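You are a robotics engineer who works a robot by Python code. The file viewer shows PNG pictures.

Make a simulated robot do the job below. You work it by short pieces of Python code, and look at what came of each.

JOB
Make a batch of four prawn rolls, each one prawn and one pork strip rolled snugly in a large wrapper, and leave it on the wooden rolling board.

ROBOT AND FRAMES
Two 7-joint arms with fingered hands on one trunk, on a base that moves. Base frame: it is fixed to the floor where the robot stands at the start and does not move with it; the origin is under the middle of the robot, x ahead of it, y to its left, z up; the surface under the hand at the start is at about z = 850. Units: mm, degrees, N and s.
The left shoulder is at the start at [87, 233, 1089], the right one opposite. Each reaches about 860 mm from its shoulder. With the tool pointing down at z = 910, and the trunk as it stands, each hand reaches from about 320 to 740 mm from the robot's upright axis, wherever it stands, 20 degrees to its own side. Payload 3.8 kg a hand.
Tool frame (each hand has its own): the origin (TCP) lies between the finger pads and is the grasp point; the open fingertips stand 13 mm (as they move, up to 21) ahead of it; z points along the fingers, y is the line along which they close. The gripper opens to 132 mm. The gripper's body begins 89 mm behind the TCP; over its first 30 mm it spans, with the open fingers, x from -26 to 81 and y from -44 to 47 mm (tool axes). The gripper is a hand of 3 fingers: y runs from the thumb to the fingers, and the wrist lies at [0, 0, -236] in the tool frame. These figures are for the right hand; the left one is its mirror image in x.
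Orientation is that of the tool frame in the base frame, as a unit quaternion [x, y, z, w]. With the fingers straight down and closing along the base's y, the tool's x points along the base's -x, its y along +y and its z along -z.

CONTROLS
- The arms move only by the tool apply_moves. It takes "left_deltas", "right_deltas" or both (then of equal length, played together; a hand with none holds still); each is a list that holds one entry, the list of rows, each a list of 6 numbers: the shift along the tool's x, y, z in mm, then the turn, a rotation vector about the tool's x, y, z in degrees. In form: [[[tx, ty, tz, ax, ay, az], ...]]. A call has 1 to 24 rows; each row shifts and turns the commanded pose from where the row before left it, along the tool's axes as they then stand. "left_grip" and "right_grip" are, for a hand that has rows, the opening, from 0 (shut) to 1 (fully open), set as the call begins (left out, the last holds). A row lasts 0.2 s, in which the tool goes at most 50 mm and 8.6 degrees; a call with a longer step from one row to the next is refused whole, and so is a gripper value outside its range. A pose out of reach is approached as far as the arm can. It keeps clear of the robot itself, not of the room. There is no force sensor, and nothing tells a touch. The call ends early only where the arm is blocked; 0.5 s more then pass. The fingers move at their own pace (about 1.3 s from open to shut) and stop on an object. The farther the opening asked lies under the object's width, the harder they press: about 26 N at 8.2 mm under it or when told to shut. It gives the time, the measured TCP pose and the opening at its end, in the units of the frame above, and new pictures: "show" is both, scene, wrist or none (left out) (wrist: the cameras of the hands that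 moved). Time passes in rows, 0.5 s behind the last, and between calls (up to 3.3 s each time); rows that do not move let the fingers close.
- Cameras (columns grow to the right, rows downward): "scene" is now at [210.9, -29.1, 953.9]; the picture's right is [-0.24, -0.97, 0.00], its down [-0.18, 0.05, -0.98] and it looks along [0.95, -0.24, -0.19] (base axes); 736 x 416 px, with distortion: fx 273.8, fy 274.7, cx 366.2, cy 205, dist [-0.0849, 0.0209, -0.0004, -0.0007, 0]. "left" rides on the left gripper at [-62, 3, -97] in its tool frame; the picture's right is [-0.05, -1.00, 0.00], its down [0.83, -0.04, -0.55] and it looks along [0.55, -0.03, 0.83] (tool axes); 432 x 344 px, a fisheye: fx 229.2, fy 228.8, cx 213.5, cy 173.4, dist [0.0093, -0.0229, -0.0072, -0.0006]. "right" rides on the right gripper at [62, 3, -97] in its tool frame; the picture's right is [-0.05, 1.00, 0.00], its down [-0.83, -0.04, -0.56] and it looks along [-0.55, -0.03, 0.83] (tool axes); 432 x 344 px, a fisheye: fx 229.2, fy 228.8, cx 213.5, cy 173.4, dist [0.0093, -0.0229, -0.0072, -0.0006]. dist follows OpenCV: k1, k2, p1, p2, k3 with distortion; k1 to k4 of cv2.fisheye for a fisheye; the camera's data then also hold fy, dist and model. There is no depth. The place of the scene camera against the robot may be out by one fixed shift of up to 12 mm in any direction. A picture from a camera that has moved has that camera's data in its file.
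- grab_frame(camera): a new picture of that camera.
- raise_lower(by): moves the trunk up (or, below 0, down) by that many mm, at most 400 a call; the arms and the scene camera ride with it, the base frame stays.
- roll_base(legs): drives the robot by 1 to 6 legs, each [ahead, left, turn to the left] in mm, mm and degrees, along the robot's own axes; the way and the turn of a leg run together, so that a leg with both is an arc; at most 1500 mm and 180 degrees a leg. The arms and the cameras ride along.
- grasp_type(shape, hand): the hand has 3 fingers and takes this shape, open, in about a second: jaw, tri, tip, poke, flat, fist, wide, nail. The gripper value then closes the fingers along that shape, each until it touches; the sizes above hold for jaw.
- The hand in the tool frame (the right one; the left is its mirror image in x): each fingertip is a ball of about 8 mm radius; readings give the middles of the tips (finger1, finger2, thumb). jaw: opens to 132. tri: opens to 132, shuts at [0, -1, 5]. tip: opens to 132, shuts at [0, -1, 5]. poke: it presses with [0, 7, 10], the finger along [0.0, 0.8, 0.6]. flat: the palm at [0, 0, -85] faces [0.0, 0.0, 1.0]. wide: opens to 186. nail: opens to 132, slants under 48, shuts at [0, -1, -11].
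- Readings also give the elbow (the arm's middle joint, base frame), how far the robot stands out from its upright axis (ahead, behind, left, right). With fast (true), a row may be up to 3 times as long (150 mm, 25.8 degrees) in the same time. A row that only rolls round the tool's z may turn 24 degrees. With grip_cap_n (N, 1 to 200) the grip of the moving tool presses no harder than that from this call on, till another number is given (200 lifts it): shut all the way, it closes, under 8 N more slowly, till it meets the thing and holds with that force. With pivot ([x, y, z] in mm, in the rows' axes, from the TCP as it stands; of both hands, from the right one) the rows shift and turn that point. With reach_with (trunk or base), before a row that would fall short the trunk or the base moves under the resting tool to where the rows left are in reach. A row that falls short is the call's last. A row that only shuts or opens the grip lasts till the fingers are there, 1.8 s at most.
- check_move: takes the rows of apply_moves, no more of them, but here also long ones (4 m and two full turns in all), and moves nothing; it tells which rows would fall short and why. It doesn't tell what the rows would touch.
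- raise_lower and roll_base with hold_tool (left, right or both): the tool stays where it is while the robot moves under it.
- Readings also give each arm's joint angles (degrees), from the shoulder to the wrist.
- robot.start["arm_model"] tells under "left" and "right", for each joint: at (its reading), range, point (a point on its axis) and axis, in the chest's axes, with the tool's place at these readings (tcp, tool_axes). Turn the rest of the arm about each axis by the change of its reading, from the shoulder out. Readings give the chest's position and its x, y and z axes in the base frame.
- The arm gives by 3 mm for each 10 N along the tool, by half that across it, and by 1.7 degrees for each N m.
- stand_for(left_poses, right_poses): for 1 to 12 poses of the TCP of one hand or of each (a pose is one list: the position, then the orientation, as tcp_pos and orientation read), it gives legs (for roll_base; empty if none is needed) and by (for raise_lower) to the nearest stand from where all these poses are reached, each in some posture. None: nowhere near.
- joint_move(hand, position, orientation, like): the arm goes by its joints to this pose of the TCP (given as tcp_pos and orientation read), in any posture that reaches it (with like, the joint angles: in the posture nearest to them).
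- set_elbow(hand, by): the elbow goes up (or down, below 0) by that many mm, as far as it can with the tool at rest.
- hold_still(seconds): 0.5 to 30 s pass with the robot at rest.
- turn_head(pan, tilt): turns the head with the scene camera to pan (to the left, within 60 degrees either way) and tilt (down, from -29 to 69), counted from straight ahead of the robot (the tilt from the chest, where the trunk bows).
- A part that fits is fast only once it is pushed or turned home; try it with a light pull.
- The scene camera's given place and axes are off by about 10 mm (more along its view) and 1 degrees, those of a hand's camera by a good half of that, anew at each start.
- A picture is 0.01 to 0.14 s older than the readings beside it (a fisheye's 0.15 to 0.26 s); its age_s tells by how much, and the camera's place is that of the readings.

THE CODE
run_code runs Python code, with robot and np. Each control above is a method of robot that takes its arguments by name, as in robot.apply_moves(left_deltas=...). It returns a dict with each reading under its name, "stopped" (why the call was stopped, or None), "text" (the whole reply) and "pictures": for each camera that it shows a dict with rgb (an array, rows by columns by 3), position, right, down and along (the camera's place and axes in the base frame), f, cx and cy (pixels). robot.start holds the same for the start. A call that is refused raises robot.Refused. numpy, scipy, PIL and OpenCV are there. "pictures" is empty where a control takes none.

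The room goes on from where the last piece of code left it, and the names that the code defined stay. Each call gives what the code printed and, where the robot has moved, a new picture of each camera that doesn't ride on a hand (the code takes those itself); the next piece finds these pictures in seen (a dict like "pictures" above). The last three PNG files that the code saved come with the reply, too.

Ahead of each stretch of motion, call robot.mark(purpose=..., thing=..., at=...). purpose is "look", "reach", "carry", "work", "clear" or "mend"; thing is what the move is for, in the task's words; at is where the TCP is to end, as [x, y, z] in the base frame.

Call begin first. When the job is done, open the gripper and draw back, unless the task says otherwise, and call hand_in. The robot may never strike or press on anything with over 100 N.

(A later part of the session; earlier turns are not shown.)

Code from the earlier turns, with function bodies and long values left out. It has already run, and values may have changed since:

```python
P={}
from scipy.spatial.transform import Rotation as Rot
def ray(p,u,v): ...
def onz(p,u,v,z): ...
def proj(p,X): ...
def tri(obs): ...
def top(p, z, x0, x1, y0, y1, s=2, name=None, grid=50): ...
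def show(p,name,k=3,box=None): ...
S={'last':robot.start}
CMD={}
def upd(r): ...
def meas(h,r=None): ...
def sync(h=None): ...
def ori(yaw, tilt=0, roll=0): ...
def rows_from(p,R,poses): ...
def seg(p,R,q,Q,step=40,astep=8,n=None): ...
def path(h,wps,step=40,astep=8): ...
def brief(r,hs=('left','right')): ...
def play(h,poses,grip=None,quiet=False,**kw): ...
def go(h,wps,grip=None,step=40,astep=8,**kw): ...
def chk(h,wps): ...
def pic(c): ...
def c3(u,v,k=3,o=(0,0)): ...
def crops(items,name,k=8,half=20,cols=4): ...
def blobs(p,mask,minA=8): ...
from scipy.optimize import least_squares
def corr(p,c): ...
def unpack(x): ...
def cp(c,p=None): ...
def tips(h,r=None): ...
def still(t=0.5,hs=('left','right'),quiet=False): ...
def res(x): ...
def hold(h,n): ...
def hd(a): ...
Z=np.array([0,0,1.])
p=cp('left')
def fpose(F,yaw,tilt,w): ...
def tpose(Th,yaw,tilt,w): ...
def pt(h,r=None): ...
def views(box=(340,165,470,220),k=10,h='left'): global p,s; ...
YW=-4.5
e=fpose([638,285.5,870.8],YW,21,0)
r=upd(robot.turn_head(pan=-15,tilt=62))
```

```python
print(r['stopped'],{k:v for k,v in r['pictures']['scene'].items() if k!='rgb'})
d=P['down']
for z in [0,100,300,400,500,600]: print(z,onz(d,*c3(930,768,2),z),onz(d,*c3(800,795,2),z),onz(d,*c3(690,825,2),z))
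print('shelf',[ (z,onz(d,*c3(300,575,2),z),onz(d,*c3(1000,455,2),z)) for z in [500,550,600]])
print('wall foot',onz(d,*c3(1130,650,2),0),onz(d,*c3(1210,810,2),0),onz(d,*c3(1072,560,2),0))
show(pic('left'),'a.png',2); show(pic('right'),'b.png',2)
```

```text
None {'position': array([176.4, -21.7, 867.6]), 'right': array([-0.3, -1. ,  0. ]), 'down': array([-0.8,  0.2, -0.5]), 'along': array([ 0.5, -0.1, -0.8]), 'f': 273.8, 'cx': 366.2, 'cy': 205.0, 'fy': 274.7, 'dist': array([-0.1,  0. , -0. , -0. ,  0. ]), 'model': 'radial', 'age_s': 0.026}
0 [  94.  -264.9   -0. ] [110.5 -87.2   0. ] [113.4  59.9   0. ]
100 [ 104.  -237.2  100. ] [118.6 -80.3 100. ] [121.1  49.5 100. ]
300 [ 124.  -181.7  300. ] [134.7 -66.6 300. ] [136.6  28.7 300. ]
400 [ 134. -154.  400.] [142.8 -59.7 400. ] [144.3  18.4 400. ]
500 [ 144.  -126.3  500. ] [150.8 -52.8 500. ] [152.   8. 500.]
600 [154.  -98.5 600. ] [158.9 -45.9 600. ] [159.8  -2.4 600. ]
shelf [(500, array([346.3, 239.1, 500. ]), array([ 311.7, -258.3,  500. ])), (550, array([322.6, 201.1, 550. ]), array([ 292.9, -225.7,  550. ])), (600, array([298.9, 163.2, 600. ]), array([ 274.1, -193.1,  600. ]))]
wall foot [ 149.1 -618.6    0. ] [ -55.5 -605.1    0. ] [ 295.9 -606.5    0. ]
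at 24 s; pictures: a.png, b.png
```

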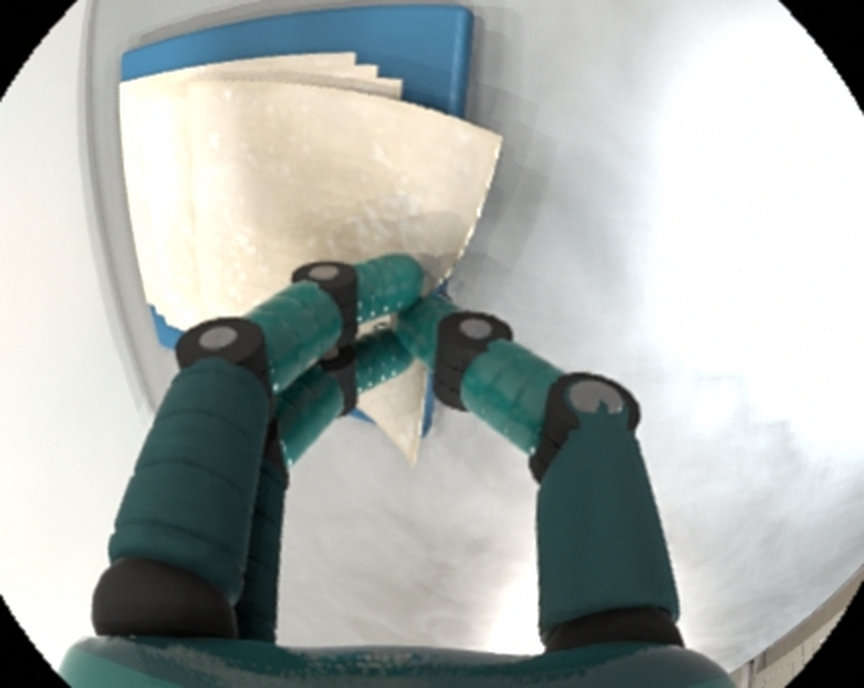

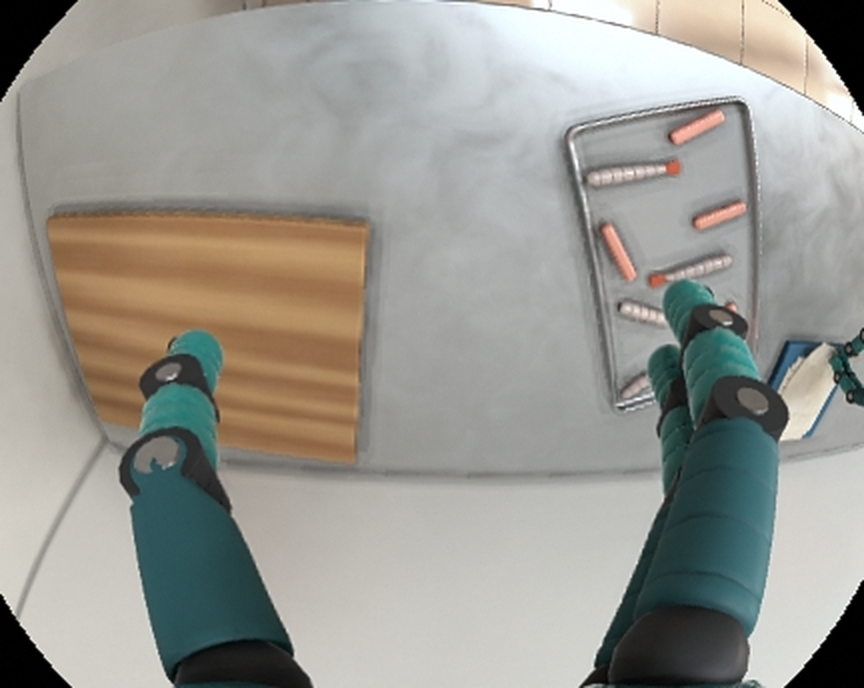

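```python
AM=robot.start['arm_model']
def fk(h,q):
    m=AM[h]; Rm=np.eye(3); t=np.zeros(3); pts=[]
    for i in range(7):
        a=np.array(m['axis'][i]); a=a/np.linalg.norm(a); c=np.array(m['point'][i])
        pts.append(Rm@c+t)
        Ri=Rot.from_rotvec(a*np.radians(q[i]-m['at'][i])).as_matrix()
        t=Rm@(c-Ri@c)+t; Rm=Rm@Ri
    return Rm@np.array(m['tcp'])+t, Rm@np.array(m['tool_axes']).T, pts
def chest(st=None):
    r=S['last']; c=np.array(r['chest position']); A=np.array(r['chest axes']).T
    if st is None: return c,A
    b=r['robot x, y, heading']; Rz=Rot.from_euler('z',st[2]-b[2],degrees=True).as_matrix()
    return Rz@(c-[b[0],b[1],0])+[st[0],st[1],0],Rz@A
def ik(h,pos,R,q0,st=None):
    c,A=chest(st); pc=A.T@(np.array(pos)-c); Rc=A.T@R.as_matrix()
    rg=np.array(AM[h]['range']); q0=np.clip(q0,rg[:,0]+1.1,rg[:,1]-1.1)
    def f(q):
        p_,R_,_=fk(h,q); return np.r_[p_-pc,4*Rot.from_matrix(R_.T@Rc).as_rotvec(degrees=True),0.03*(q-q0)]
    s_=least_squares(f,q0,bounds=(rg[:,0]+1,rg[:,1]-1))
    _,_,pts=fk(h,s_.x)
    return s_.x,np.linalg.norm(s_.fun[:6]),A@pts[3]+c
c,A=chest(); p_,R_,pts=fk('left',S['last']['left_joint angles']); print(A@p_+c,A@pts[3]+c)
RH=-9.3
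for st in [(70,20,-3),(80,-10,-8),(90,-30,-10)]:
    print('stand',st)
    for h,nm,pos,R,q0 in [('left','stack',[650,275,872],ori(-4.5,5),None),('left','stack2',[625,280,872],ori(-4.5,24),None),('left','lay',[468,-327,880],ori(RH,24),[100,20,-70,50,-90,70,-100]),('left','lay hi',[520,-335,960],ori(RH,20),[100,20,-70,50,-90,70,-100]),
        ('left','pin',[560,-320,880],ori(-60,35),[100,20,-70,50,-90,70,-150]),
        ('right','far prawn',[668,5,862],ori(35),None),('right','far pork',[597,100,862],ori(-50),None),('right','near pork',[402,10,862],ori(35),None),
        ('right','roll+40',[480,-330,880],ori(RH,40),None),('right','roll0',[530,-337,880],ori(RH,0),None),('right','roll-30',[560,-342,880],ori(RH,-30),None),('right','aside',[560,-480,880],ori(RH,0),None)]:
        q,e,el=ik(h,pos,R,np.array(q0 if q0 else S['last'][h+'_joint angles'],float),st)
        print('  ',h,nm,q.round(0),round(e,1),el.round(0))
```

```text
[626.8 287.  891. ] [ 304.2  474.4 1109.6]
stand (70, 20, -3)
   left stack [ 102.   77.  -70.   96.  -88.   85. -138.] 0.0 [ 403.  472. 1111.]
   left stack2 [  96.   90.  -69.  120. -105.   69. -123.] 0.0 [ 343.  519. 1123.]
   left lay [ 134.  -16.  -78.   48. -104.   84.  -93.] 0.0 [ 367.  -13. 1112.]
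   left lay hi [ 147.  -22.  -86.   16.  -79.   83. -117.] 7.7 [ 319.  -39. 1145.]
   left pin [ 118.    5.  -73.   67. -112.   61. -146.] 0.0 [ 459.   95. 1071.]
   right far prawn [118.  27. -78.  59.  95. -89.  19.] 0.0 [ 471. -220. 1102.]
   right far pork [123.  19. -82.  66.  98. -86. 119.] 0.0 [ 465. -168. 1114.]
   right near pork [115.  38. -74. 124.  93. -89.  73.] 0.0 [ 465. -282. 1100.]
   right roll+40 [-65. 108.  81. 143.  49. -60.  84.] 12.2 [ 169. -533. 1164.]
   right roll0 [105.  91. -76. 111. 100. -84.  50.] 0.0 [ 286. -508. 1142.]
   right roll-30 [ 108.   68.  -82.   68.  114. -110.   31.] 0.0 [ 388. -436. 1111.]
   right aside [102.  95. -79.  88. 102. -84.  22.] 0.0 [ 264. -518. 1142.]
stand (80, -10, -8)
   left stack [  98.   90.  -70.  103.  -85.   81. -140.] 0.0 [ 396.  462. 1127.]
   left stack2 [  94.  105.  -72.  125. -102.   61. -126.] 0.0 [ 326.  497. 1153.]
   left lay [ 130.   -3.  -79.   69. -106.   89.  -81.] 0.0 [ 433.  -19. 1117.]
   left lay hi [137.  -3. -74.  51. -97.  91. -99.] 0.0 [ 419.  -25. 1157.]
   left pin [ 113.   17.  -71.   84. -118.   66. -137.] 0.0 [ 505.   96. 1060.]
   right far prawn [122.  14. -79.  47.  96. -89.  15.] 0.0 [ 455. -205. 1102.]
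   right far pork [127.   6. -83.  52. 100. -86. 114.] 0.0 [ 442. -156. 1114.]
   right near pork [119.  28. -75. 116.  93. -89.  71.] 0.0 [ 458. -284. 1104.]
   right roll+40 [  46.   50.   -0.  143.   44. -114.   50.] 32.3 [ 236. -498.  875.]
   right roll0 [107.  81. -74. 110.  98. -87.  55.] 0.0 [ 303. -531. 1130.]
   right roll-30 [ 111.   59.  -82.   67.  115. -110.   35.] 0.0 [ 393. -453. 1108.]
   right aside [104.  87. -76.  90. 100. -86.  28.] 0.0 [ 269. -549. 1133.]
stand (90, -30, -10)
   left stack [  96.   98.  -71.  106.  -83.   79. -142.] 0.0 [ 389.  452. 1140.]
   left stack2 [  94.  113.  -76.  128. -100.   57. -129.] 0.0 [ 314.  479. 1169.]
   left lay [ 128.    2.  -79.   79. -106.   91.  -75.] 0.0 [ 465.  -28. 1119.]
   left lay hi [135.   5. -74.  64. -97.  93. -91.] 0.0 [ 459.  -24. 1161.]
   left pin [ 110.   23.  -70.   92. -120.   69. -134.] 0.0 [ 529.   94. 1053.]
   right far prawn [124.   8. -80.  41.  97. -89.  14.] 0.1 [ 451. -201. 1102.]
   right far pork [129.  -1. -83.  45. 101. -86. 112.] 0.0 [ 434. -150. 1112.]
   right near pork [121.  22. -76. 113.  94. -88.  72.] 0.0 [ 460. -283. 1108.]
   right roll+40 [  53.   52.  -10.  143.   45. -114.   57.] 37.5 [ 259. -522.  894.]
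   right roll0 [108.  76. -73. 111.  98. -87.  59.] 0.0 [ 316. -546. 1127.]
   right roll-30 [ 112.   56.  -83.   69.  116. -109.   38.] 0.0 [ 399. -469. 1109.]
   right aside [105.  84. -75.  93.  99. -86.  32.] 0.0 [ 275. -569. 1130.]
at 24 s; pictures: none, as the robot has not moved
```

```python
RH=-99.5; U=hd(RH); V=hd(RH+90)   # U: rolling direction, V: along the roll, away from the robot
E0=np.array([489.5,-264.5,0])+68*V
def W(s,z,v=0): return E0+s*U+v*V+z*Z
for st in [(70,0,-5),(85,-20,-8),(90,-30,-12)]:
    print('stand',st)
    for h,nm,pos,R,q0 in [('left','stack',[650,275,872],ori(175.5,-5),[100,80,-70,96,-88,85,40]),('left','stack2',[625,280,872],ori(175.5,-24),[100,80,-70,96,-88,85,40]),
        ('left','lay spin',W(-5,880),ori(RH,24),[120,10,-70,50,-100,70,140]),('left','lay spin hi',W(40,960),ori(RH,24),[120,10,-70,50,-100,70,140]),
        ('left','push30',W(70,890),ori(RH+180,-30),[120,10,-70,50,-100,70,-40]),('left','push50',W(110,890),ori(RH+180,-50),[120,10,-70,50,-100,70,-40]),('left','push75',W(0,890),ori(RH+180,-75),[120,10,-70,50,-100,70,-40]),('left','push75',W(170,890),ori(RH+180,-75),[120,10,-70,50,-100,70,-40]),
        ('right','far prawn',[668,5,862],ori(35),None),('right','far pork',[597,100,862],ori(130),None),
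        ('right','r+45',W(0,880),ori(RH+180,-45),None),('right','r0',W(50,880),ori(RH+180,0),None),('right','r-35',W(90,880),ori(RH+180,35),None),('right','aside',W(160,880,132),ori(RH+180,0),None)]:
        q,e,el=ik(h,pos,R,np.array(q0 if q0 else S['last'][h+'_joint angles'],float),st)
        print('  ',h,nm,q.round(0),round(e,1),el.round(0))
```

```text
stand (70, 0, -5)
   left stack [100.  82. -69.  98. -87.  84.  40.] 0.0 [ 396.  463. 1115.]
   left stack2 [  94.   97.  -69.  121. -103.   65.   55.] 0.0 [ 330.  505. 1134.]
   left lay spin [114.  13. -65.  63. -90.  75. 158.] 0.0 [ 482.  107. 1064.]
   left lay spin hi [125.   5. -60.  46. -86.  81. 154.] 0.0 [ 453.   50. 1115.]
   left push30 [117.   2. -62.  47. -89.  70. -28.] 0.0 [ 452.   48. 1065.]
   left push50 [107.   3. -56.  54. -89.  54. -33.] 0.0 [ 458.   71. 1013.]
   left push75 [ 80.  19. -42.  79. -81.  46. -51.] 0.0 [446. 203. 894.]
   left push75 [ 95.  -8. -41.  41. -78.  41. -65.] 0.0 [413.  39. 951.]
   right far prawn [120.  20. -79.  51.  95. -89.  17.] 0.0 [ 460. -210. 1102.]
   right far pork [123.  12. -78.  57.  94. -89. -63.] 0.1 [ 452. -161. 1102.]
   right r+45 [ 122.   47.  -98.   94.   89. -114.  -16.] 0.0 [ 438. -354. 1141.]
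   right r0 [104.  81. -71. 106.  98. -88. -36.] 0.0 [ 316. -513. 1124.]
   right r-35 [ 91.  97. -72.  96. 134. -66. -75.] 0.0 [ 230. -552. 1129.]
   right aside [106.  71. -74.  61.  96. -91. -71.] 0.0 [ 362. -477. 1110.]
stand (85, -20, -8)
   left stack [ 97.  92. -69. 103. -85.  81.  39.] 0.0 [ 393.  458. 1129.]
   left stack2 [  94.  107.  -73.  126. -101.   60.   53.] 0.0 [ 321.  490. 1158.]
   left lay spin [112.  23. -66.  77. -90.  74. 165.] 0.0 [ 520.  116. 1061.]
   left lay spin hi [122.  15. -62.  64. -86.  80. 164.] 0.0 [ 502.   64. 1110.]
   left push30 [113.  12. -63.  65. -91.  69. -17.] 0.0 [ 500.   61. 1058.]
   left push50 [103.  13. -58.  70. -94.  53. -22.] 0.0 [ 499.   82. 1001.]
   left push75 [ 75.  26. -42.  90. -83.  43. -45.] 0.0 [468. 212. 885.]
   left push75 [ 89.   2. -47.  61. -85.  37. -50.] 0.0 [453.  57. 923.]
   right far prawn [122.  13. -79.  47.  96. -89.  16.] 0.0 [ 459. -209. 1102.]
   right far pork [125.   4. -78.  51.  95. -89. -65.] 0.1 [ 445. -158. 1103.]
   right r+45 [ 124.   41.  -98.   93.   91. -114.  -14.] 0.0 [ 446. -359. 1142.]
   right r0 [105.  76. -71. 108.  97. -89. -32.] 0.0 [ 329. -529. 1119.]
   right r-35 [ 90.  93. -68. 100. 130. -65. -70.] 0.0 [ 234. -576. 1119.]
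   right aside [107.  68. -74.  66.  95. -91. -66.] 0.0 [ 365. -500. 1110.]
stand (90, -30, -12)
   left stack [ 95. 101. -71. 107. -82.  77.  38.] 0.0 [ 389.  450. 1146.]
   left stack2 [  95.  116.  -78.  129. -100.   55.   51.] 0.0 [ 313.  475. 1176.]
   left lay spin [109.  30. -65.  86. -91.  74. 170.] 0.0 [ 545.  120. 1061.]
   left lay spin hi [119.  23. -62.  74. -86.  80. 170.] 0.0 [ 531.   69. 1108.]
   left push30 [111.  20. -64.  75. -93.  69. -11.] 0.0 [ 529.   66. 1054.]
   left push50 [100.  20. -58.  79. -97.  52. -16.] 0.0 [525.  86. 994.]
   left push75 [ 71.  33. -41.  97. -85.  41. -41.] 0.0 [484. 219. 883.]
   left push75 [ 86.  10. -49.  71. -90.  34. -41.] 0.0 [481.  66. 913.]
   right far prawn [125.   3. -80.  34.  97. -89.  10.] 0.1 [ 438. -187. 1100.]
   right far pork [128.  -5. -78.  40.  96. -89. -70.] 0.1 [ 421. -142. 1102.]
   right r+45 [ 125.   34.  -98.   88.   91. -114.  -16.] 0.0 [ 439. -355. 1140.]
   right r0 [107.  69. -71. 105.  96. -90. -31.] 0.0 [ 332. -531. 1113.]
   right r-35 [ 89.  86. -62.  99. 125. -68. -65.] 0.0 [ 235. -587. 1097.]
   right aside [110.  61. -74.  63.  95. -91. -66.] 0.0 [ 365. -501. 1108.]
at 24 s; pictures: none, as the robot has not moved
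```

```python
robot.mark(purpose='carry',thing='top wrapper',at=[625,270,1000])
upd(robot.turn_head(pan=-5,tilt=12))
sync('left')
r=go('left',[([635,285,940],None),([620,270,1000],ori(-4.5,15))],step=14,astep=4)
r=still(0.5,quiet=True); pt('left')
p=cp('left'); s=cp('scene'); uv=proj(s,CMD['left'][0])[0].astype(int)
show(p,'a.png',3); show(s,'b.png',7,(uv[0]-70,uv[1]-40,uv[0]+80,uv[1]+100))
```

```text
t=27.8 stopped=None
 left: [619.2 267.3 997.9] cmd-meas [0.8 2.7 2.1] dR 0.2 w=0.0 J=[114.2, 72.2, -64.6, 86.2, -89.1, 92.0, -143.8] elb=[326.7, 444.1, 1148.9]
   F [626.3 266.2 993.3] Th [616.6 266.8 992.9] w 0.0 d [0.7 3.1 2.2] [[-11.7, 5.3, 6.6], [11.5, 5.9, 5.7], [-0.3, -3.9, 4.0]]
at 29 s; pictures: scene, a.png, b.png
```

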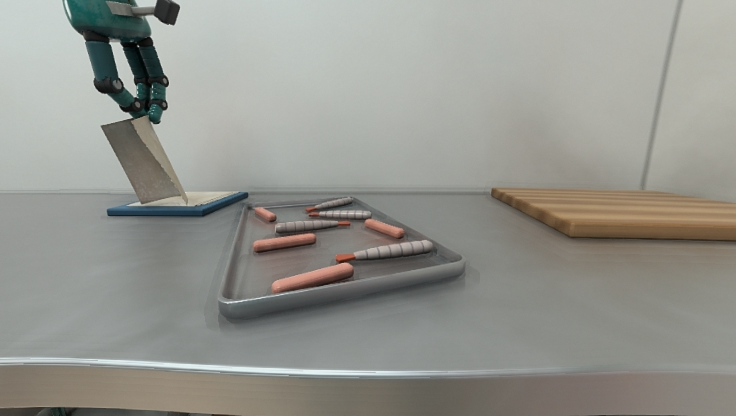

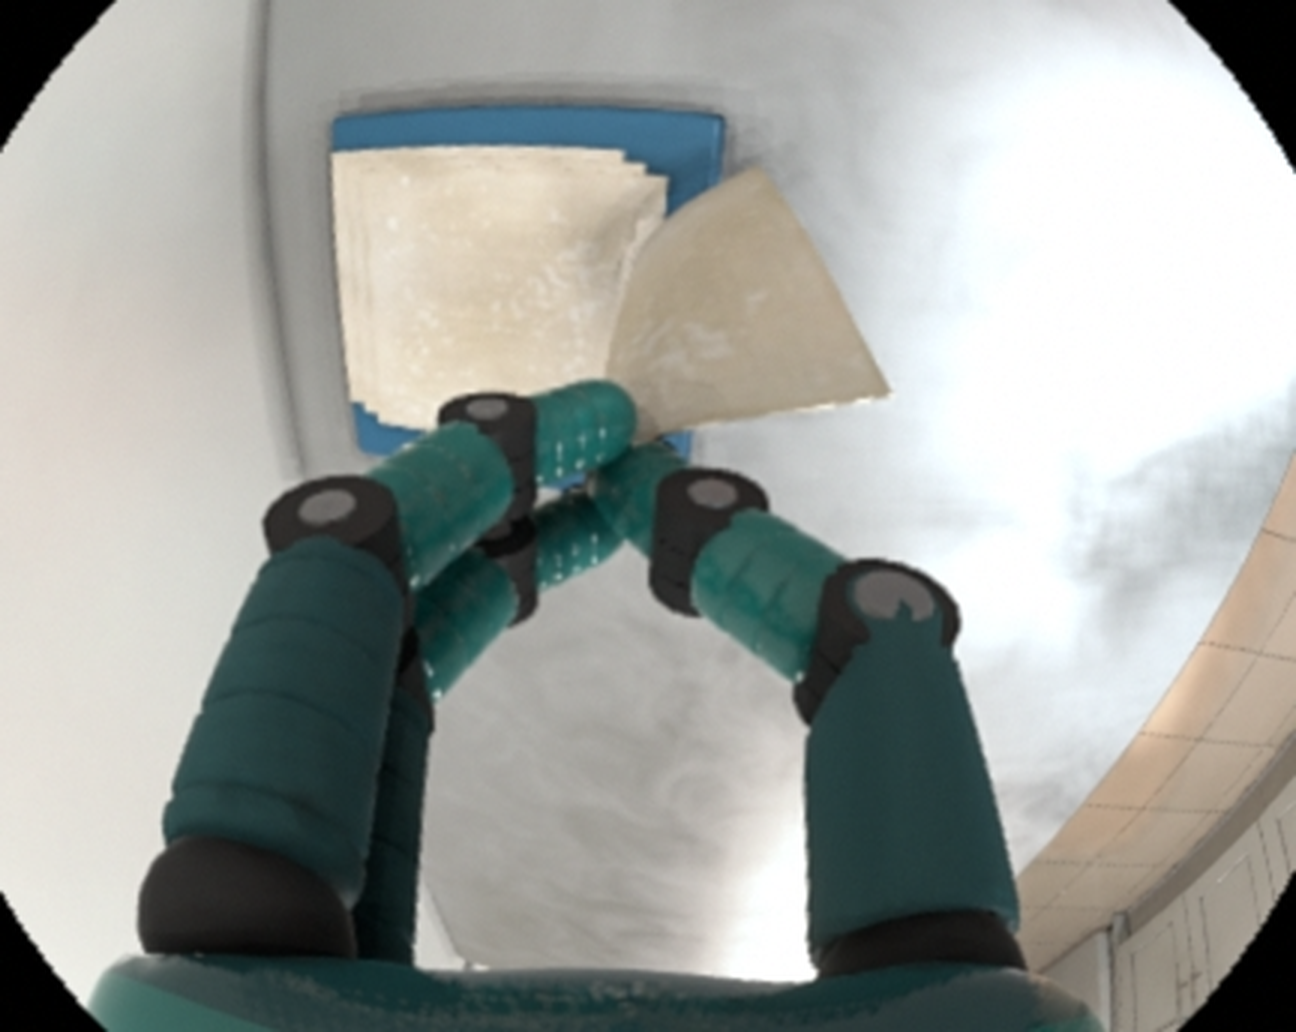

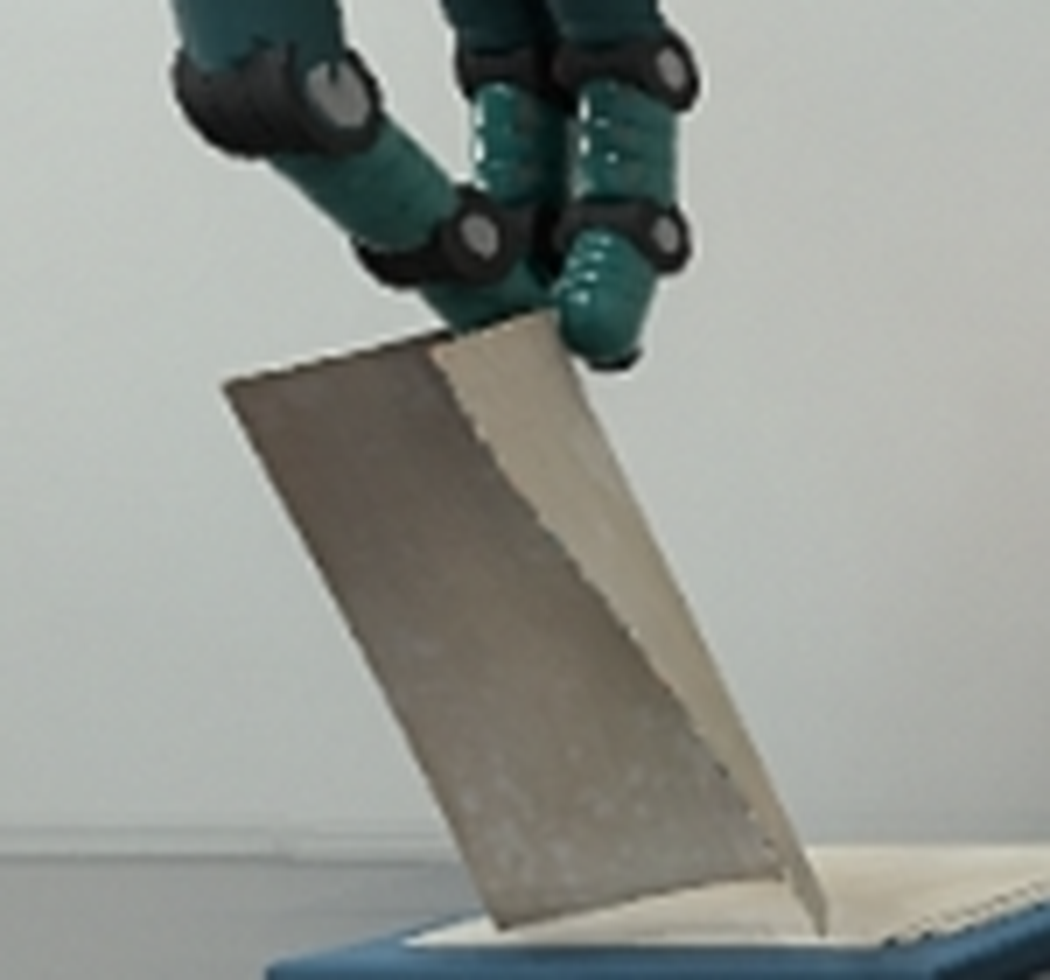

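```python
robot.mark(purpose='carry',thing='top wrapper',at=[557,-270,882])
r=upd(robot.roll_base(legs=[[72,5,-4]],hold_tool='left')); print(r['text'])
sync()
upd(robot.turn_head(pan=-18,tilt=12))
show(pic('left'),'a.png',2); P['r1']=cp('right'); show(P['r1'],'b.png',3)
```

```text
time_s: 31.0
left_tcp_pos: [620.3, 268.3, 997.7]
left_orientation: [0.73, 0.672, 0.087, 0.093]
left_grip_width: 0.0
left_shape: jaw
left_fingertips: [[-11.7, 5.3, 6.6], [11.5, 5.9, 5.7], [-0.3, -3.9, 4.0]]
left_joint angles: [109.9, 88.2, -60.7, 108.1, -84.0, 92.1, -133.3]
left_elbow: [362.7, 483.4, 1156.1]
right_tcp_pos: [505.1, -239.0, 1109.6]
right_orientation: [0.034, 0.999, 0.0, 0.0]
right_grip_width: 131.8
right_shape: jaw
right_fingertips: [[11.5, 73.9, 4.7], [-12.0, 73.9, 5.2], [0.8, -74.9, 4.4]]
right_joint angles: [129.5, 73.9, -60.2, 99.9, 116.7, -115.0, -26.1]
right_elbow: [351.9, -458.3, 1210.1]
trunk travel left (down, up): [-376.0, 105.0]
robot x, y, heading: [70.3, 2.6, -3.7]
stands out: [565.0, 280.0, 570.0, 508.0]
chest position: [114.3, -0.7, 1075.0]
chest axes: [[0.8917, -0.0611, -0.4484], [0.0684, 0.9977, 0.0], [0.4474, -0.0307, 0.8938]]
head pan, tilt: [-5.0, 12.0]
at 32 s; pictures: scene, a.png, b.png
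```

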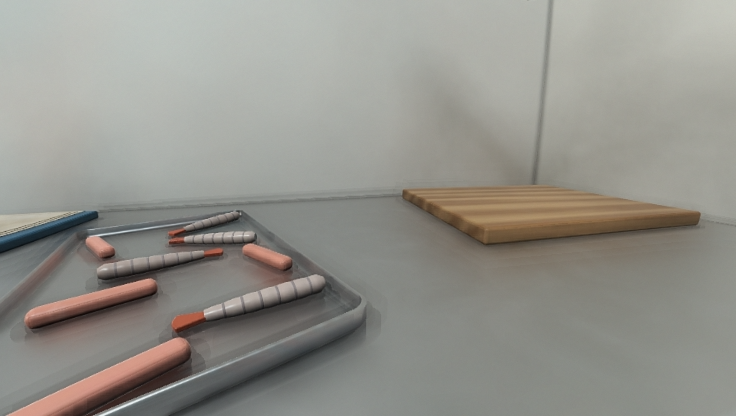

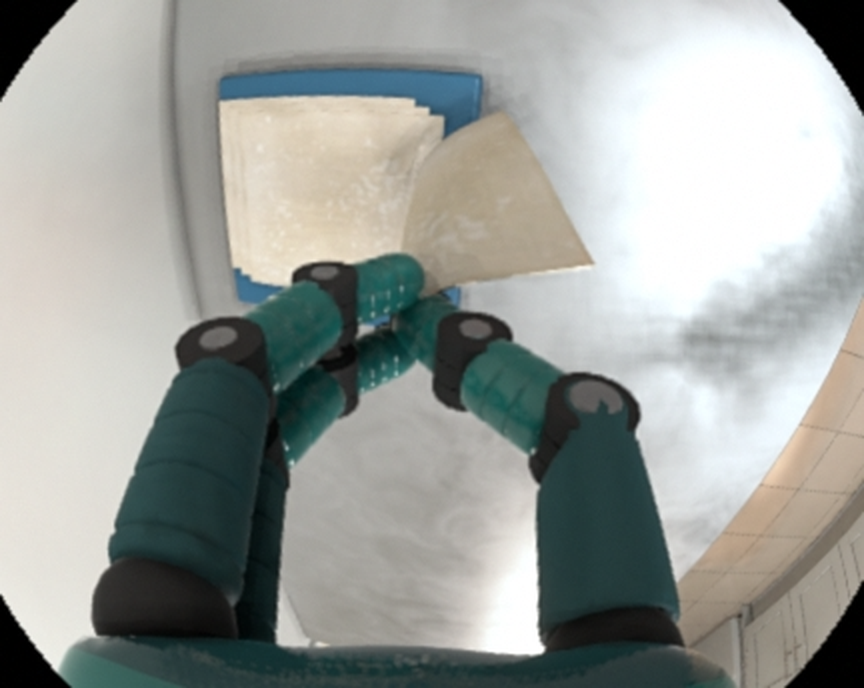

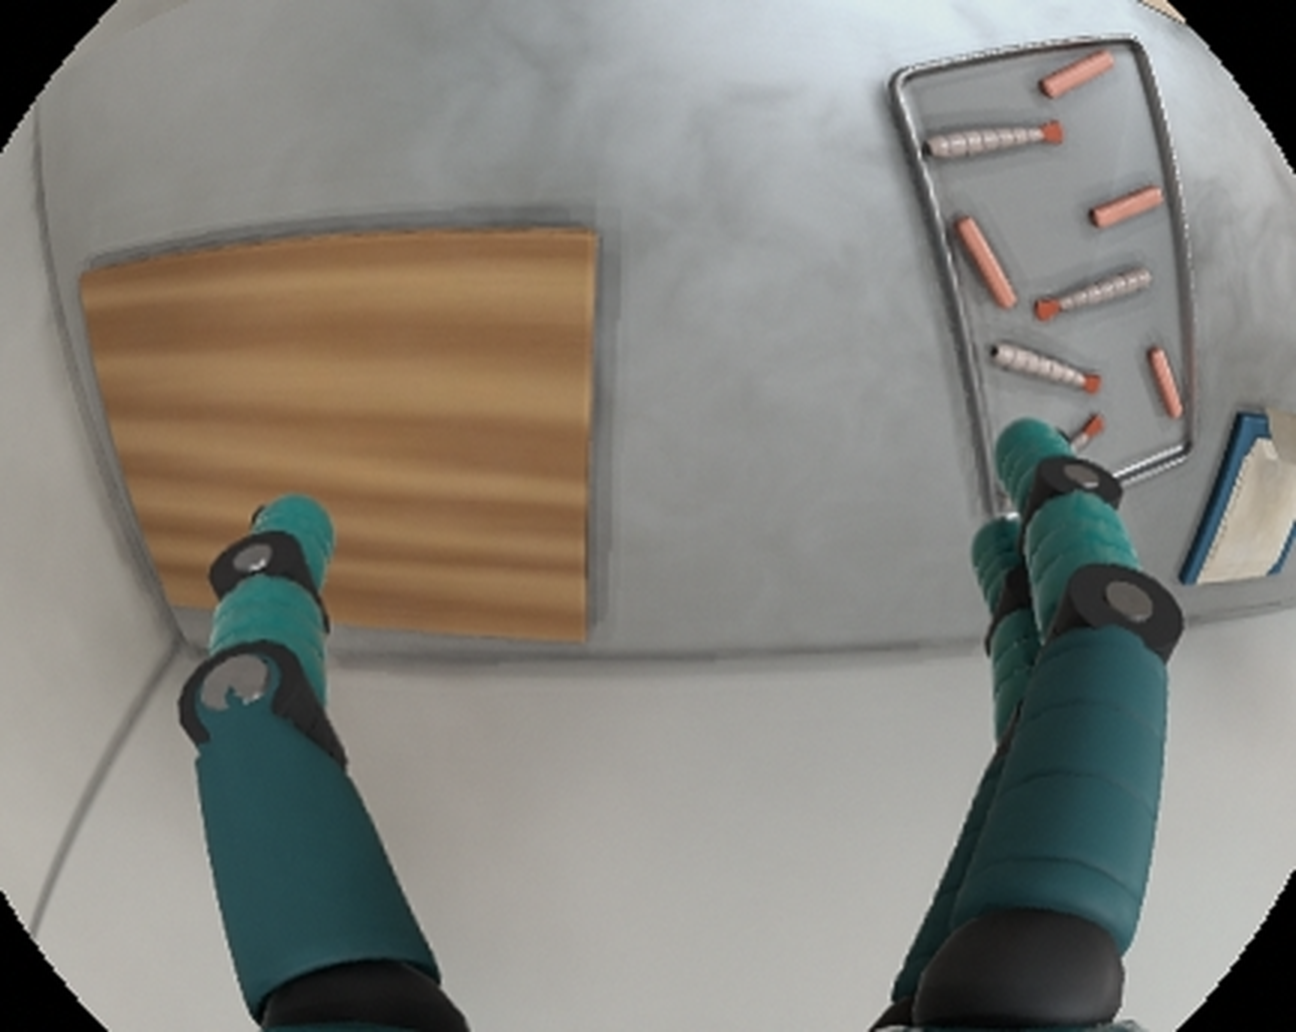

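```python
q=P['r1']; s=cp('scene')
for nm,a,b in [('NL',c3(598,233),(484.5,229.5)),('FL',c3(586,640),(402.5,191)),('NR',c3(80,275),(699.5,211))]:
    print(nm,onz(q,*a,867.5),tri([(q,*a),(s,*b)]))
def play2(pl,pr,gl=None,gr=None,quiet=False,**kw):
    n=max(len(pl),len(pr)); pl=pl+[pl[-1] if pl else CMD['left']]*(n-len(pl)); pr=pr+[pr[-1] if pr else CMD['right']]*(n-len(pr))
    for i in range(0,n,24):
        a={'left_deltas':[rows_from(*CMD['left'],pl[i:i+24])],'right_deltas':[rows_from(*CMD['right'],pr[i:i+24])]}
        if i==0:
            if gl is not None: a['left_grip']=float(gl)
            if gr is not None: a['right_grip']=float(gr)
        r=upd(robot.apply_moves(**a,**kw))
        for h,pp in (('left',pl),('right',pr)): e=pp[i:i+24][-1]; CMD[h]=(np.array(e[0],float),e[1])
        if r['stopped'] or 'short' in r['text']:
            print(r['text']); sync(); break
    if not quiet: brief(r)
    return r
from scipy.interpolate import PchipInterpolator
def spline(keys,step=35,astep=8,ease=True):
    # keys: rows of x,y,z,yaw,tilt ; resampled so that no row is longer than step / astep
    K=np.array(keys,float); d=np.maximum(np.linalg.norm(np.diff(K[:,:3],axis=0),axis=1)/step,np.linalg.norm(np.diff(K[:,3:],axis=0),axis=1)/astep)
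    f=PchipInterpolator(np.r_[0,np.cumsum(d+1e-6)],K); T_=np.linspace(0,np.sum(d+1e-6),600); Q=f(T_)
    dd=np.maximum(np.linalg.norm(np.diff(Q[:,:3],axis=0),axis=1)/step,np.linalg.norm(np.diff(Q[:,3:],axis=0),axis=1)/astep)
    L=np.r_[0,np.cumsum(dd+1e-9)]; 
    if ease and L[-1]>2.5:
        n=int(np.ceil(L[-1]+1)); w=np.ones(n); w[0]=w[-1]=0.5
    else: n=int(np.ceil(L[-1])); w=np.ones(n)
    t=np.interp(np.cumsum(w)/w.sum()*L[-1],L,T_)
    return [(k[:3],ori(*k[3:])) for k in f(t)]
def sim(h,poses,every=3):
    q=np.array(S['last'][h+'_joint angles'],float)
    for i,(a,b) in enumerate(poses):
        q,e,el=ik(h,a,b,q)
        if i%every==0 or e>1 or i==len(poses)-1: print(i,np.array(a).round(0),q.round(0),round(e,1),el.round(0))
pl=spline([[*CMD['left'][0],-4.5,15],[585,200,1020,45,6],[540,30,1020,150,3],[540,-170,1015,225,20],[*W(65,1005),260.5,38]],step=35,astep=8.2)
print(len(pl)); sim('left',pl)
pr=path('right',[([620,-490,970],ori(80.5))],step=28); sim('right',pr)
```

```text
NL [ 492.5 -262.1  867.5] (array([ 491.7, -263.2,  866.6]), [1.3731705044382674, 1.3731705044382925])
FL [ 755.8 -308.5  867.5] (array([ 758.3, -310.8,  863.4]), [1.7501926581917153, 1.7501926581916454])
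NR [ 437.1 -595.2  867.5] (array([ 436.4, -594.9,  868.2]), [0.7865215219709222, 0.786521521971077])
35
0 [ 617.  263. 1000.] [ 111.   87.  -61.  108.  -84.   94. -128.] 0.0 [ 367.  481. 1157.]
3 [ 599.  231. 1014.] [117.  80. -63. 106. -81. 103. -99.] 0.0 [ 398.  451. 1166.]
6 [ 584.  197. 1020.] [120.  74. -65. 104. -77. 106. -70.] 0.0 [ 419.  425. 1173.]
9 [ 570.  162. 1020.] [123.  70. -67. 103. -74. 106. -41.] 0.0 [ 434.  402. 1180.]
12 [ 556.  126. 1020.] [126.  65. -70. 103. -70. 105. -12.] 0.0 [ 445.  378. 1188.]
15 [ 546.   87. 1020.] [129.  60. -72. 101. -68. 102.  16.] 0.0 [ 455.  351. 1197.]
18 [ 540.   43. 1020.] [132.  54. -75.  98. -66.  99.  42.] 0.0 [ 464.  317. 1207.]
21 [ 540.   -8. 1020.] [135.  46. -79.  90. -63.  97.  67.] 0.0 [ 471.  271. 1216.]
24 [ 540.  -67. 1018.] [137.  37. -81.  78. -58.  95.  87.] 0.0 [ 474.  219. 1215.]
27 [ 540. -135. 1016.] [137.  29. -82.  66. -53.  90. 106.] 0.0 [ 473.  174. 1206.]
30 [ 541. -220. 1013.] [137.  21. -82.  58. -50.  79. 126.] 0.0 [ 467.  132. 1193.]
33 [ 545. -323. 1006.] [136.  12. -83.  50. -50.  62. 144.] 0.0 [ 453.   85. 1175.]
34 [ 546. -340. 1005.] [136.  10. -84.  49. -51.  59. 147.] 0.0 [ 450.   77. 1172.]
0 [ 515. -260. 1098.] [ 128.   76.  -61.  100.  115. -114.  -30.] 0.0 [ 343. -465. 1202.]
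3 [ 543. -323. 1063.] [ 122.   82.  -63.   96.  109. -111.  -41.] 0.0 [ 324. -489. 1183.]
6 [ 572. -385. 1028.] [ 117.   84.  -65.   88.  104. -108.  -53.] 0.0 [ 314. -501. 1168.]
9 [ 601. -448.  993.] [ 113.   84.  -68.   77.   99. -104.  -65.] 0.0 [ 317. -503. 1155.]
11 [ 620. -490.  970.] [ 110.   82.  -69.   66.   97. -101.  -73.] 0.0 [ 328. -498. 1145.]
at 32 s; pictures: none, as the robot has not moved
```

```python
robot.mark(purpose='carry',thing='wrapper to the rolling board',at=list(W(65,1005)))
r=play2(pl,pr,gr=0.2)
r=still(0.5,quiet=True); pt('left')
def sview(name,c,box=(-90,-70,90,70),k=7):
    global s
    s=cp('scene'); uv=proj(s,c)[0].astype(int); show(s,name,k,(uv[0]+box[0],uv[1]+box[1],uv[0]+box[2],uv[1]+box[3]))
p=cp('left'); show(p,'a.png',2.5); q=cp('right'); show(q,'c.png',2.5); sview('b.png',W(70,930))
```

```text
t=40.1 stopped=None
 left: [ 543.4 -343.1 1002.8] cmd-meas [2.4 3.3 2.2] dR 0.4 w=0.0 J=[136.7, 10.1, -85.0, 49.4, -49.6, 57.7, 146.9] elb=[446.4, 77.8, 1176.1]
 right: [ 619.7 -489.5  970.1] cmd-meas [ 0.3 -0.5 -0.1] dR 0.3 w=26.4 J=[117.6, 82.1, -81.5, 65.4, 102.1, -97.4, -74.3] elb=[326.9, -494.9, 1163.0]
   F [ 544.2 -348.9 1000. ] Th [ 545.2 -342.3  996.7] w 0.0 d [1.1 2.7 3. ] [[-11.7, 5.3, 6.6], [12.8, 2.4, 4.4], [0.4, -3.5, 4.0]]
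at 42 s; pictures: scene, a.png, c.png, b.png
```

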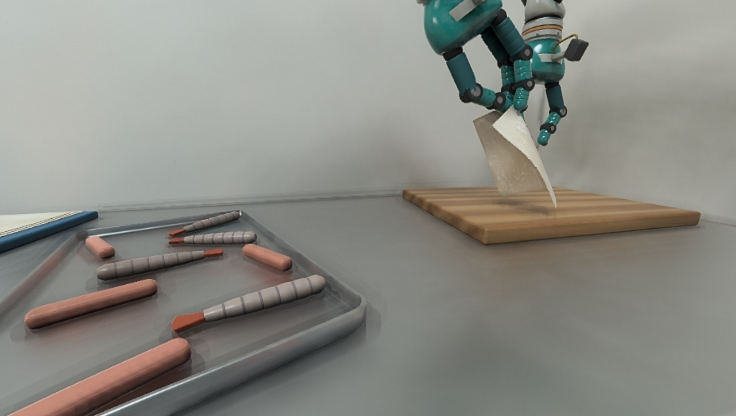

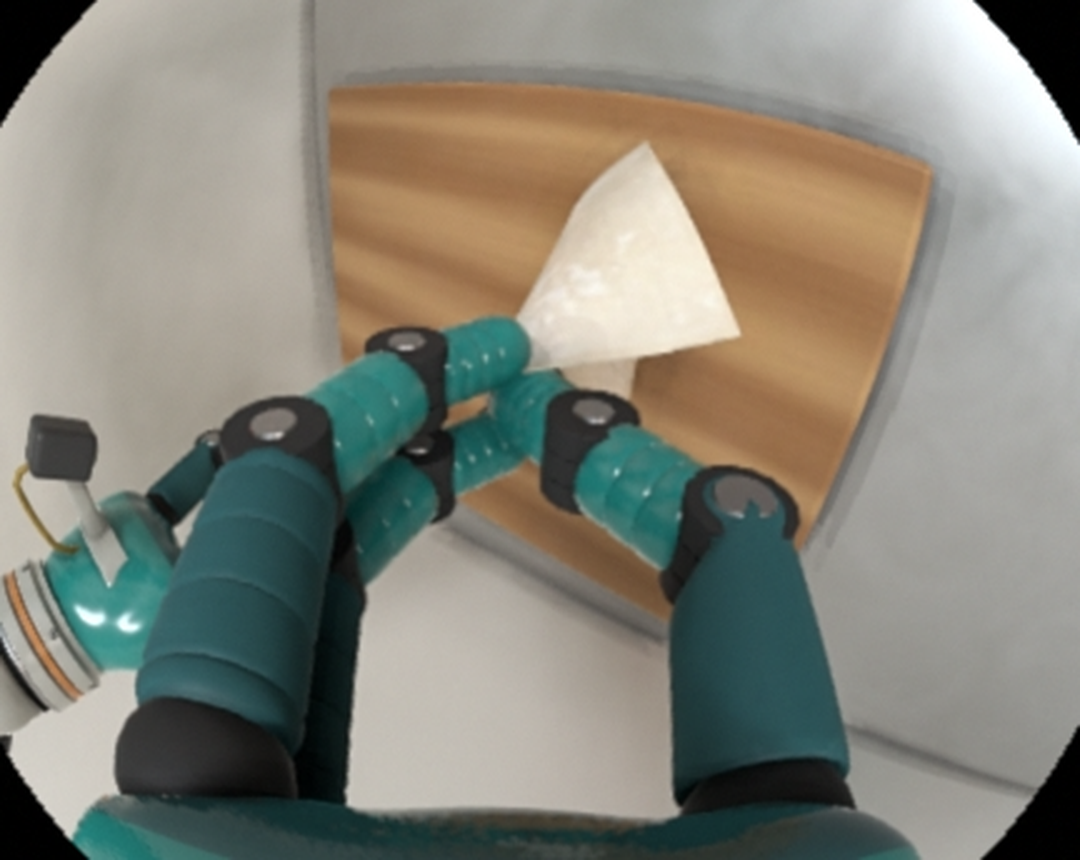

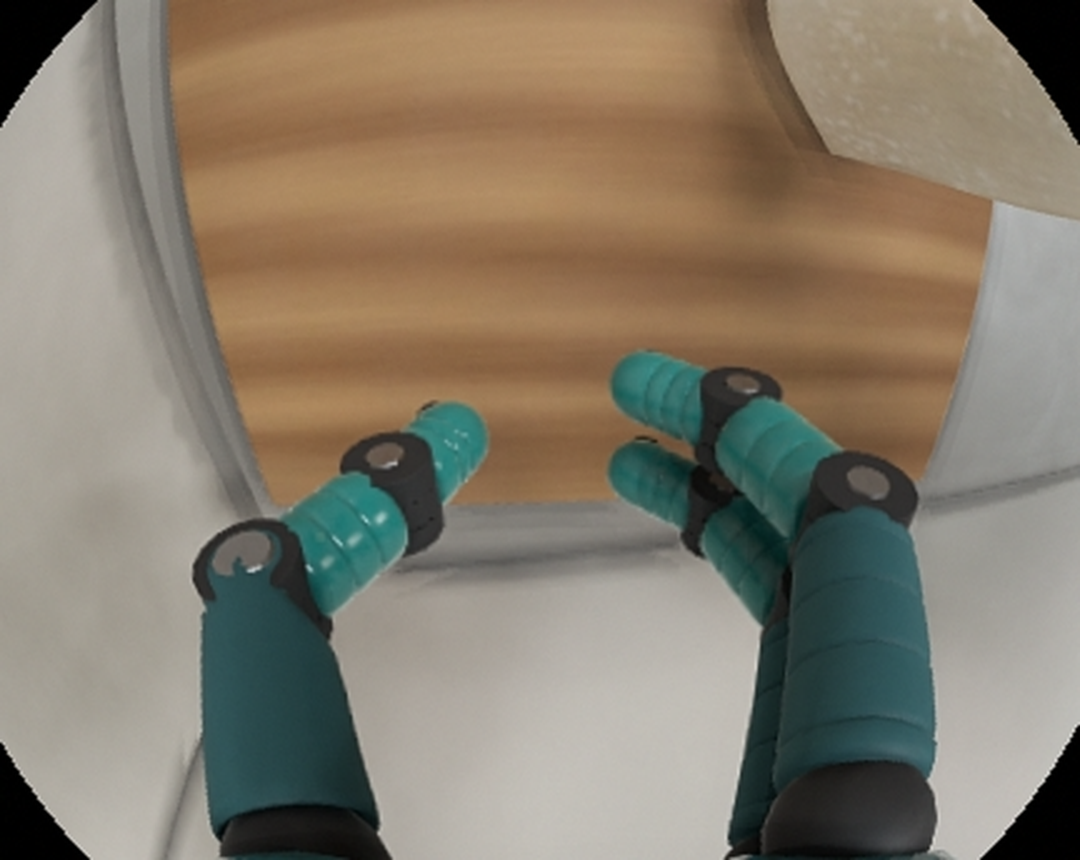

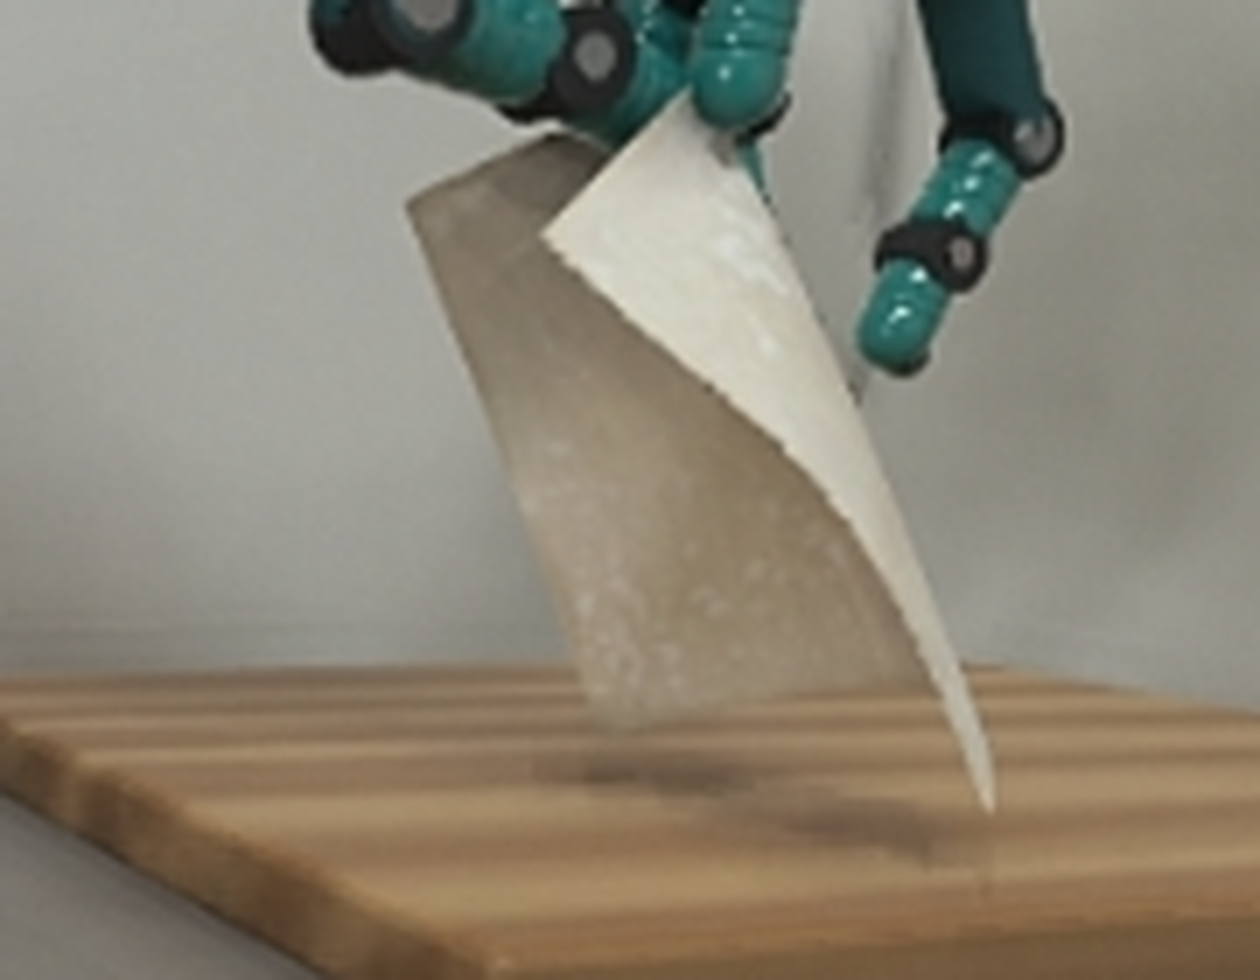

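```python
sync('left')
robot.mark(purpose='carry',thing='wrapper to the rolling board',at=list(W(20,920)))
pl=spline([[*CMD['left'][0],260.5,38],[*W(66,988),260.5,36],[*W(38,960),260.5,32],[*W(18,920),260.5,26]],step=13,astep=5)
r=play('left',pl)
r=still(0.5,quiet=True); pt('left')
p=cp('left'); show(p,'a.png',2.5); sview('b.png',W(70,900),(-90,-55,90,55))
```

```text
t=44.2 stopped=None
 left: [ 554.2 -290.5  924.3] cmd-meas [-0.6 -3.  -4.3] dR 0.4 w=0.0 J=[134.3, 11.5, -93.1, 54.3, -52.3, 60.1, 147.8] elb=[455.1, 83.4, 1160.9]
   F [ 553.1 -297.2  920.9] Th [ 554.5 -289.4  919.1] w 0.0 d [-0.3 -2.8 -4.2] [[-11.7, 5.3, 6.6], [12.4, 3.5, 5.0], [0.4, -3.5, 4.0]]
at 45 s; pictures: scene, a.png, b.png
```

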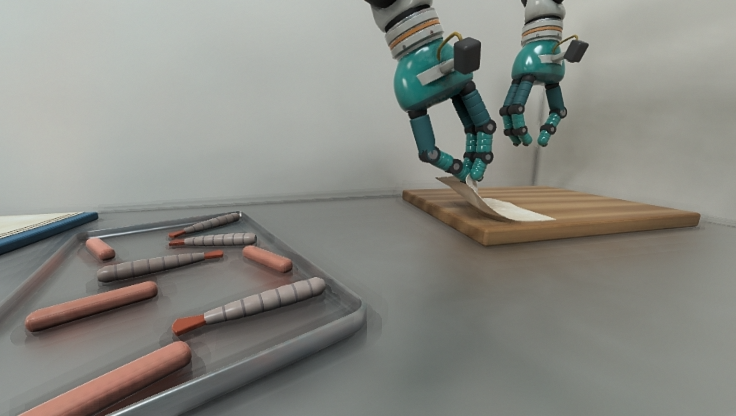

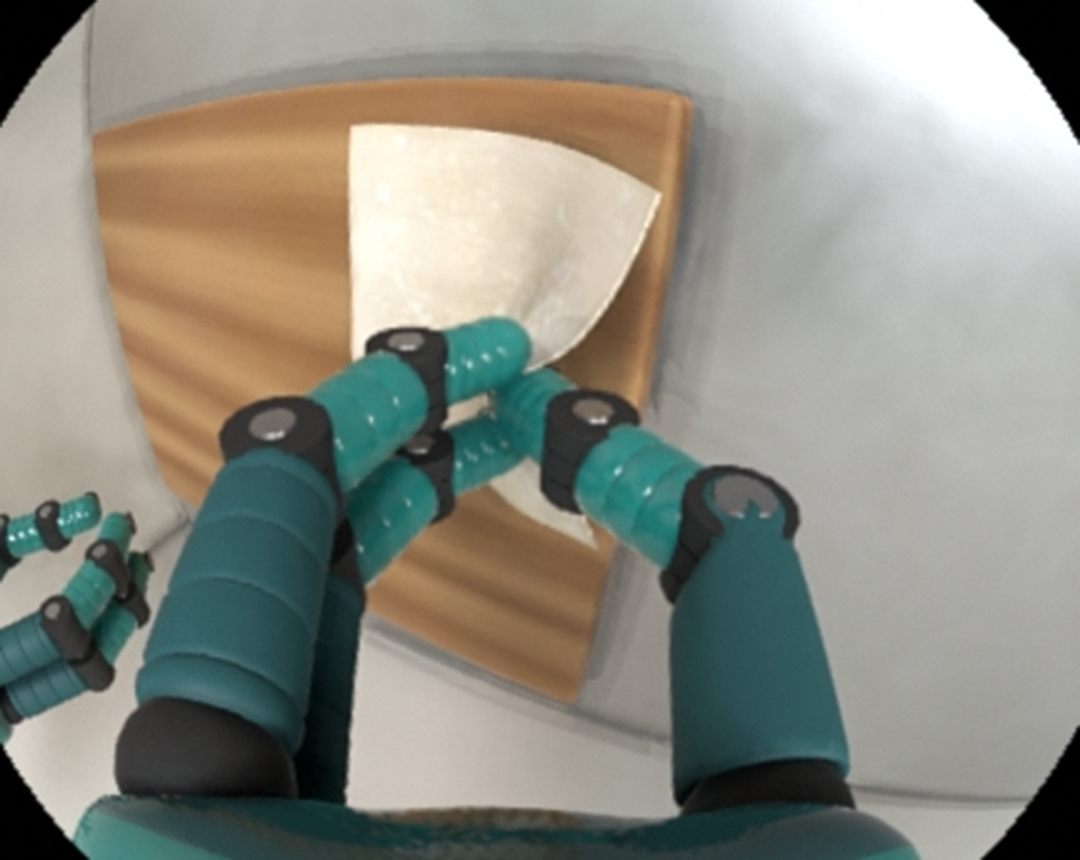

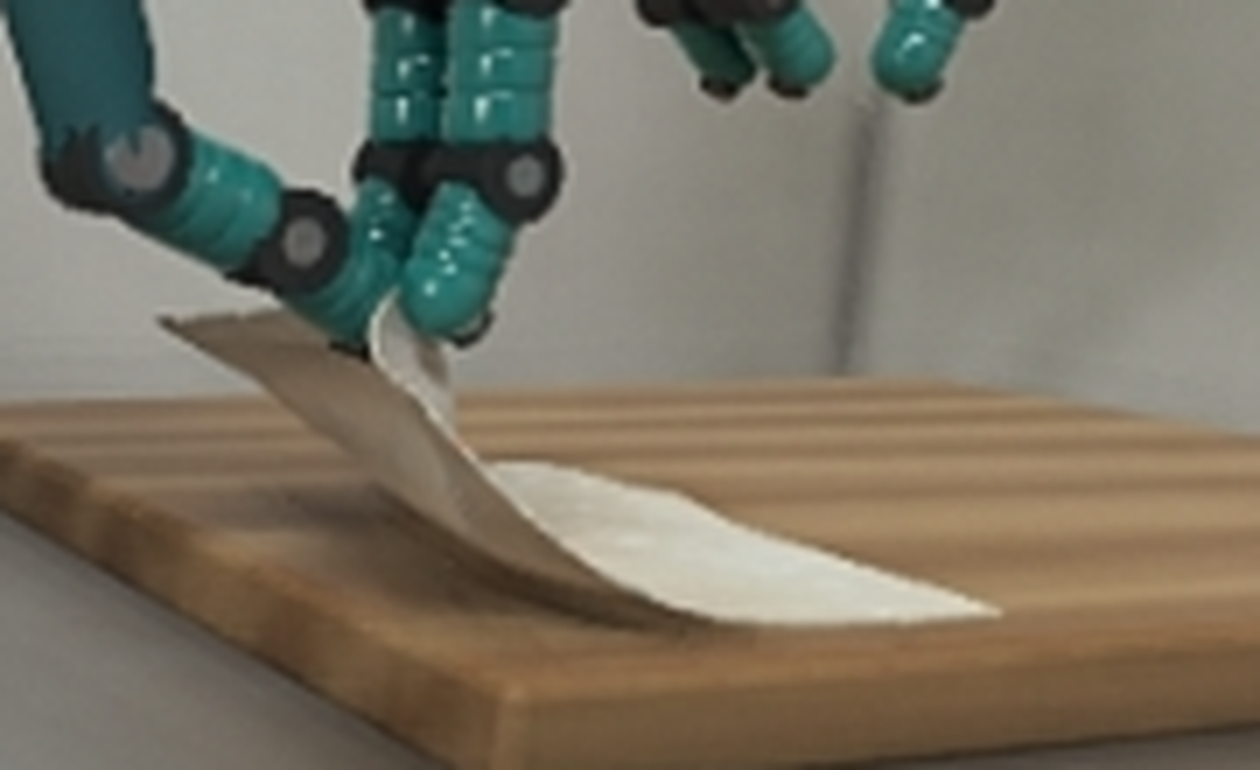

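```python
sync('left')
robot.mark(purpose='carry',thing='wrapper to the rolling board',at=list(W(-18,880)))
pl=spline([[*CMD['left'][0],260.5,26],[*W(-2,902),260.5,28],[*W(-18,880),260.5,30]],step=12,astep=5)
r=play('left',pl); pt('left')
sview('b.png',W(40,890),(-90,-55,90,55))
robot.mark(purpose='clear',thing='wrapper',at=list(W(-45,900)))
r=play('left',hold('left',3),grip=0.13,quiet=True); pt('left')
r=go('left',[(W(-30,883),None),(W(-50,900),None)],step=12,quiet=True)
r=still(0.5,quiet=True); pt('left')
p=cp('left'); show(p,'a.png',3); sview('c.png',W(40,890),(-90,-55,90,55))
```

```text
t=46.2 stopped=None
 left: [ 560.9 -259.4  878.1] cmd-meas [-1.4  1.4  1.9] dR 0.2 w=0.0 J=[129.0, 19.5, -95.4, 67.5, -55.5, 49.2, 149.0] elb=[479.9, 133.1, 1144.9]
   F [ 560.2 -266.1  875.3] Th [ 561.5 -258.4  872.9] w 0.0 d [-1.4  1.4  1.9] [[-11.7, 5.3, 6.6], [12.4, 3.5, 5.0], [0.4, -3.5, 4.0]]
   F [ 558.6 -275.9  881.4] Th [ 562.8 -246.   865.1] w 18.7 d [-1.4  1.4  2.3] [[-11.6, 17.0, 5.3], [12.4, 15.5, 4.9], [-0.3, -18.0, 4.2]]
   F [ 564.1 -242.9  901.8] Th [ 568.3 -213.   885.5] w 18.7 d [-1.6 -0.   1.9] [[-11.6, 17.0, 5.3], [12.4, 15.5, 4.9], [-0.3, -18.0, 4.2]]
at 49 s; pictures: scene, b.png, a.png, c.png
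```

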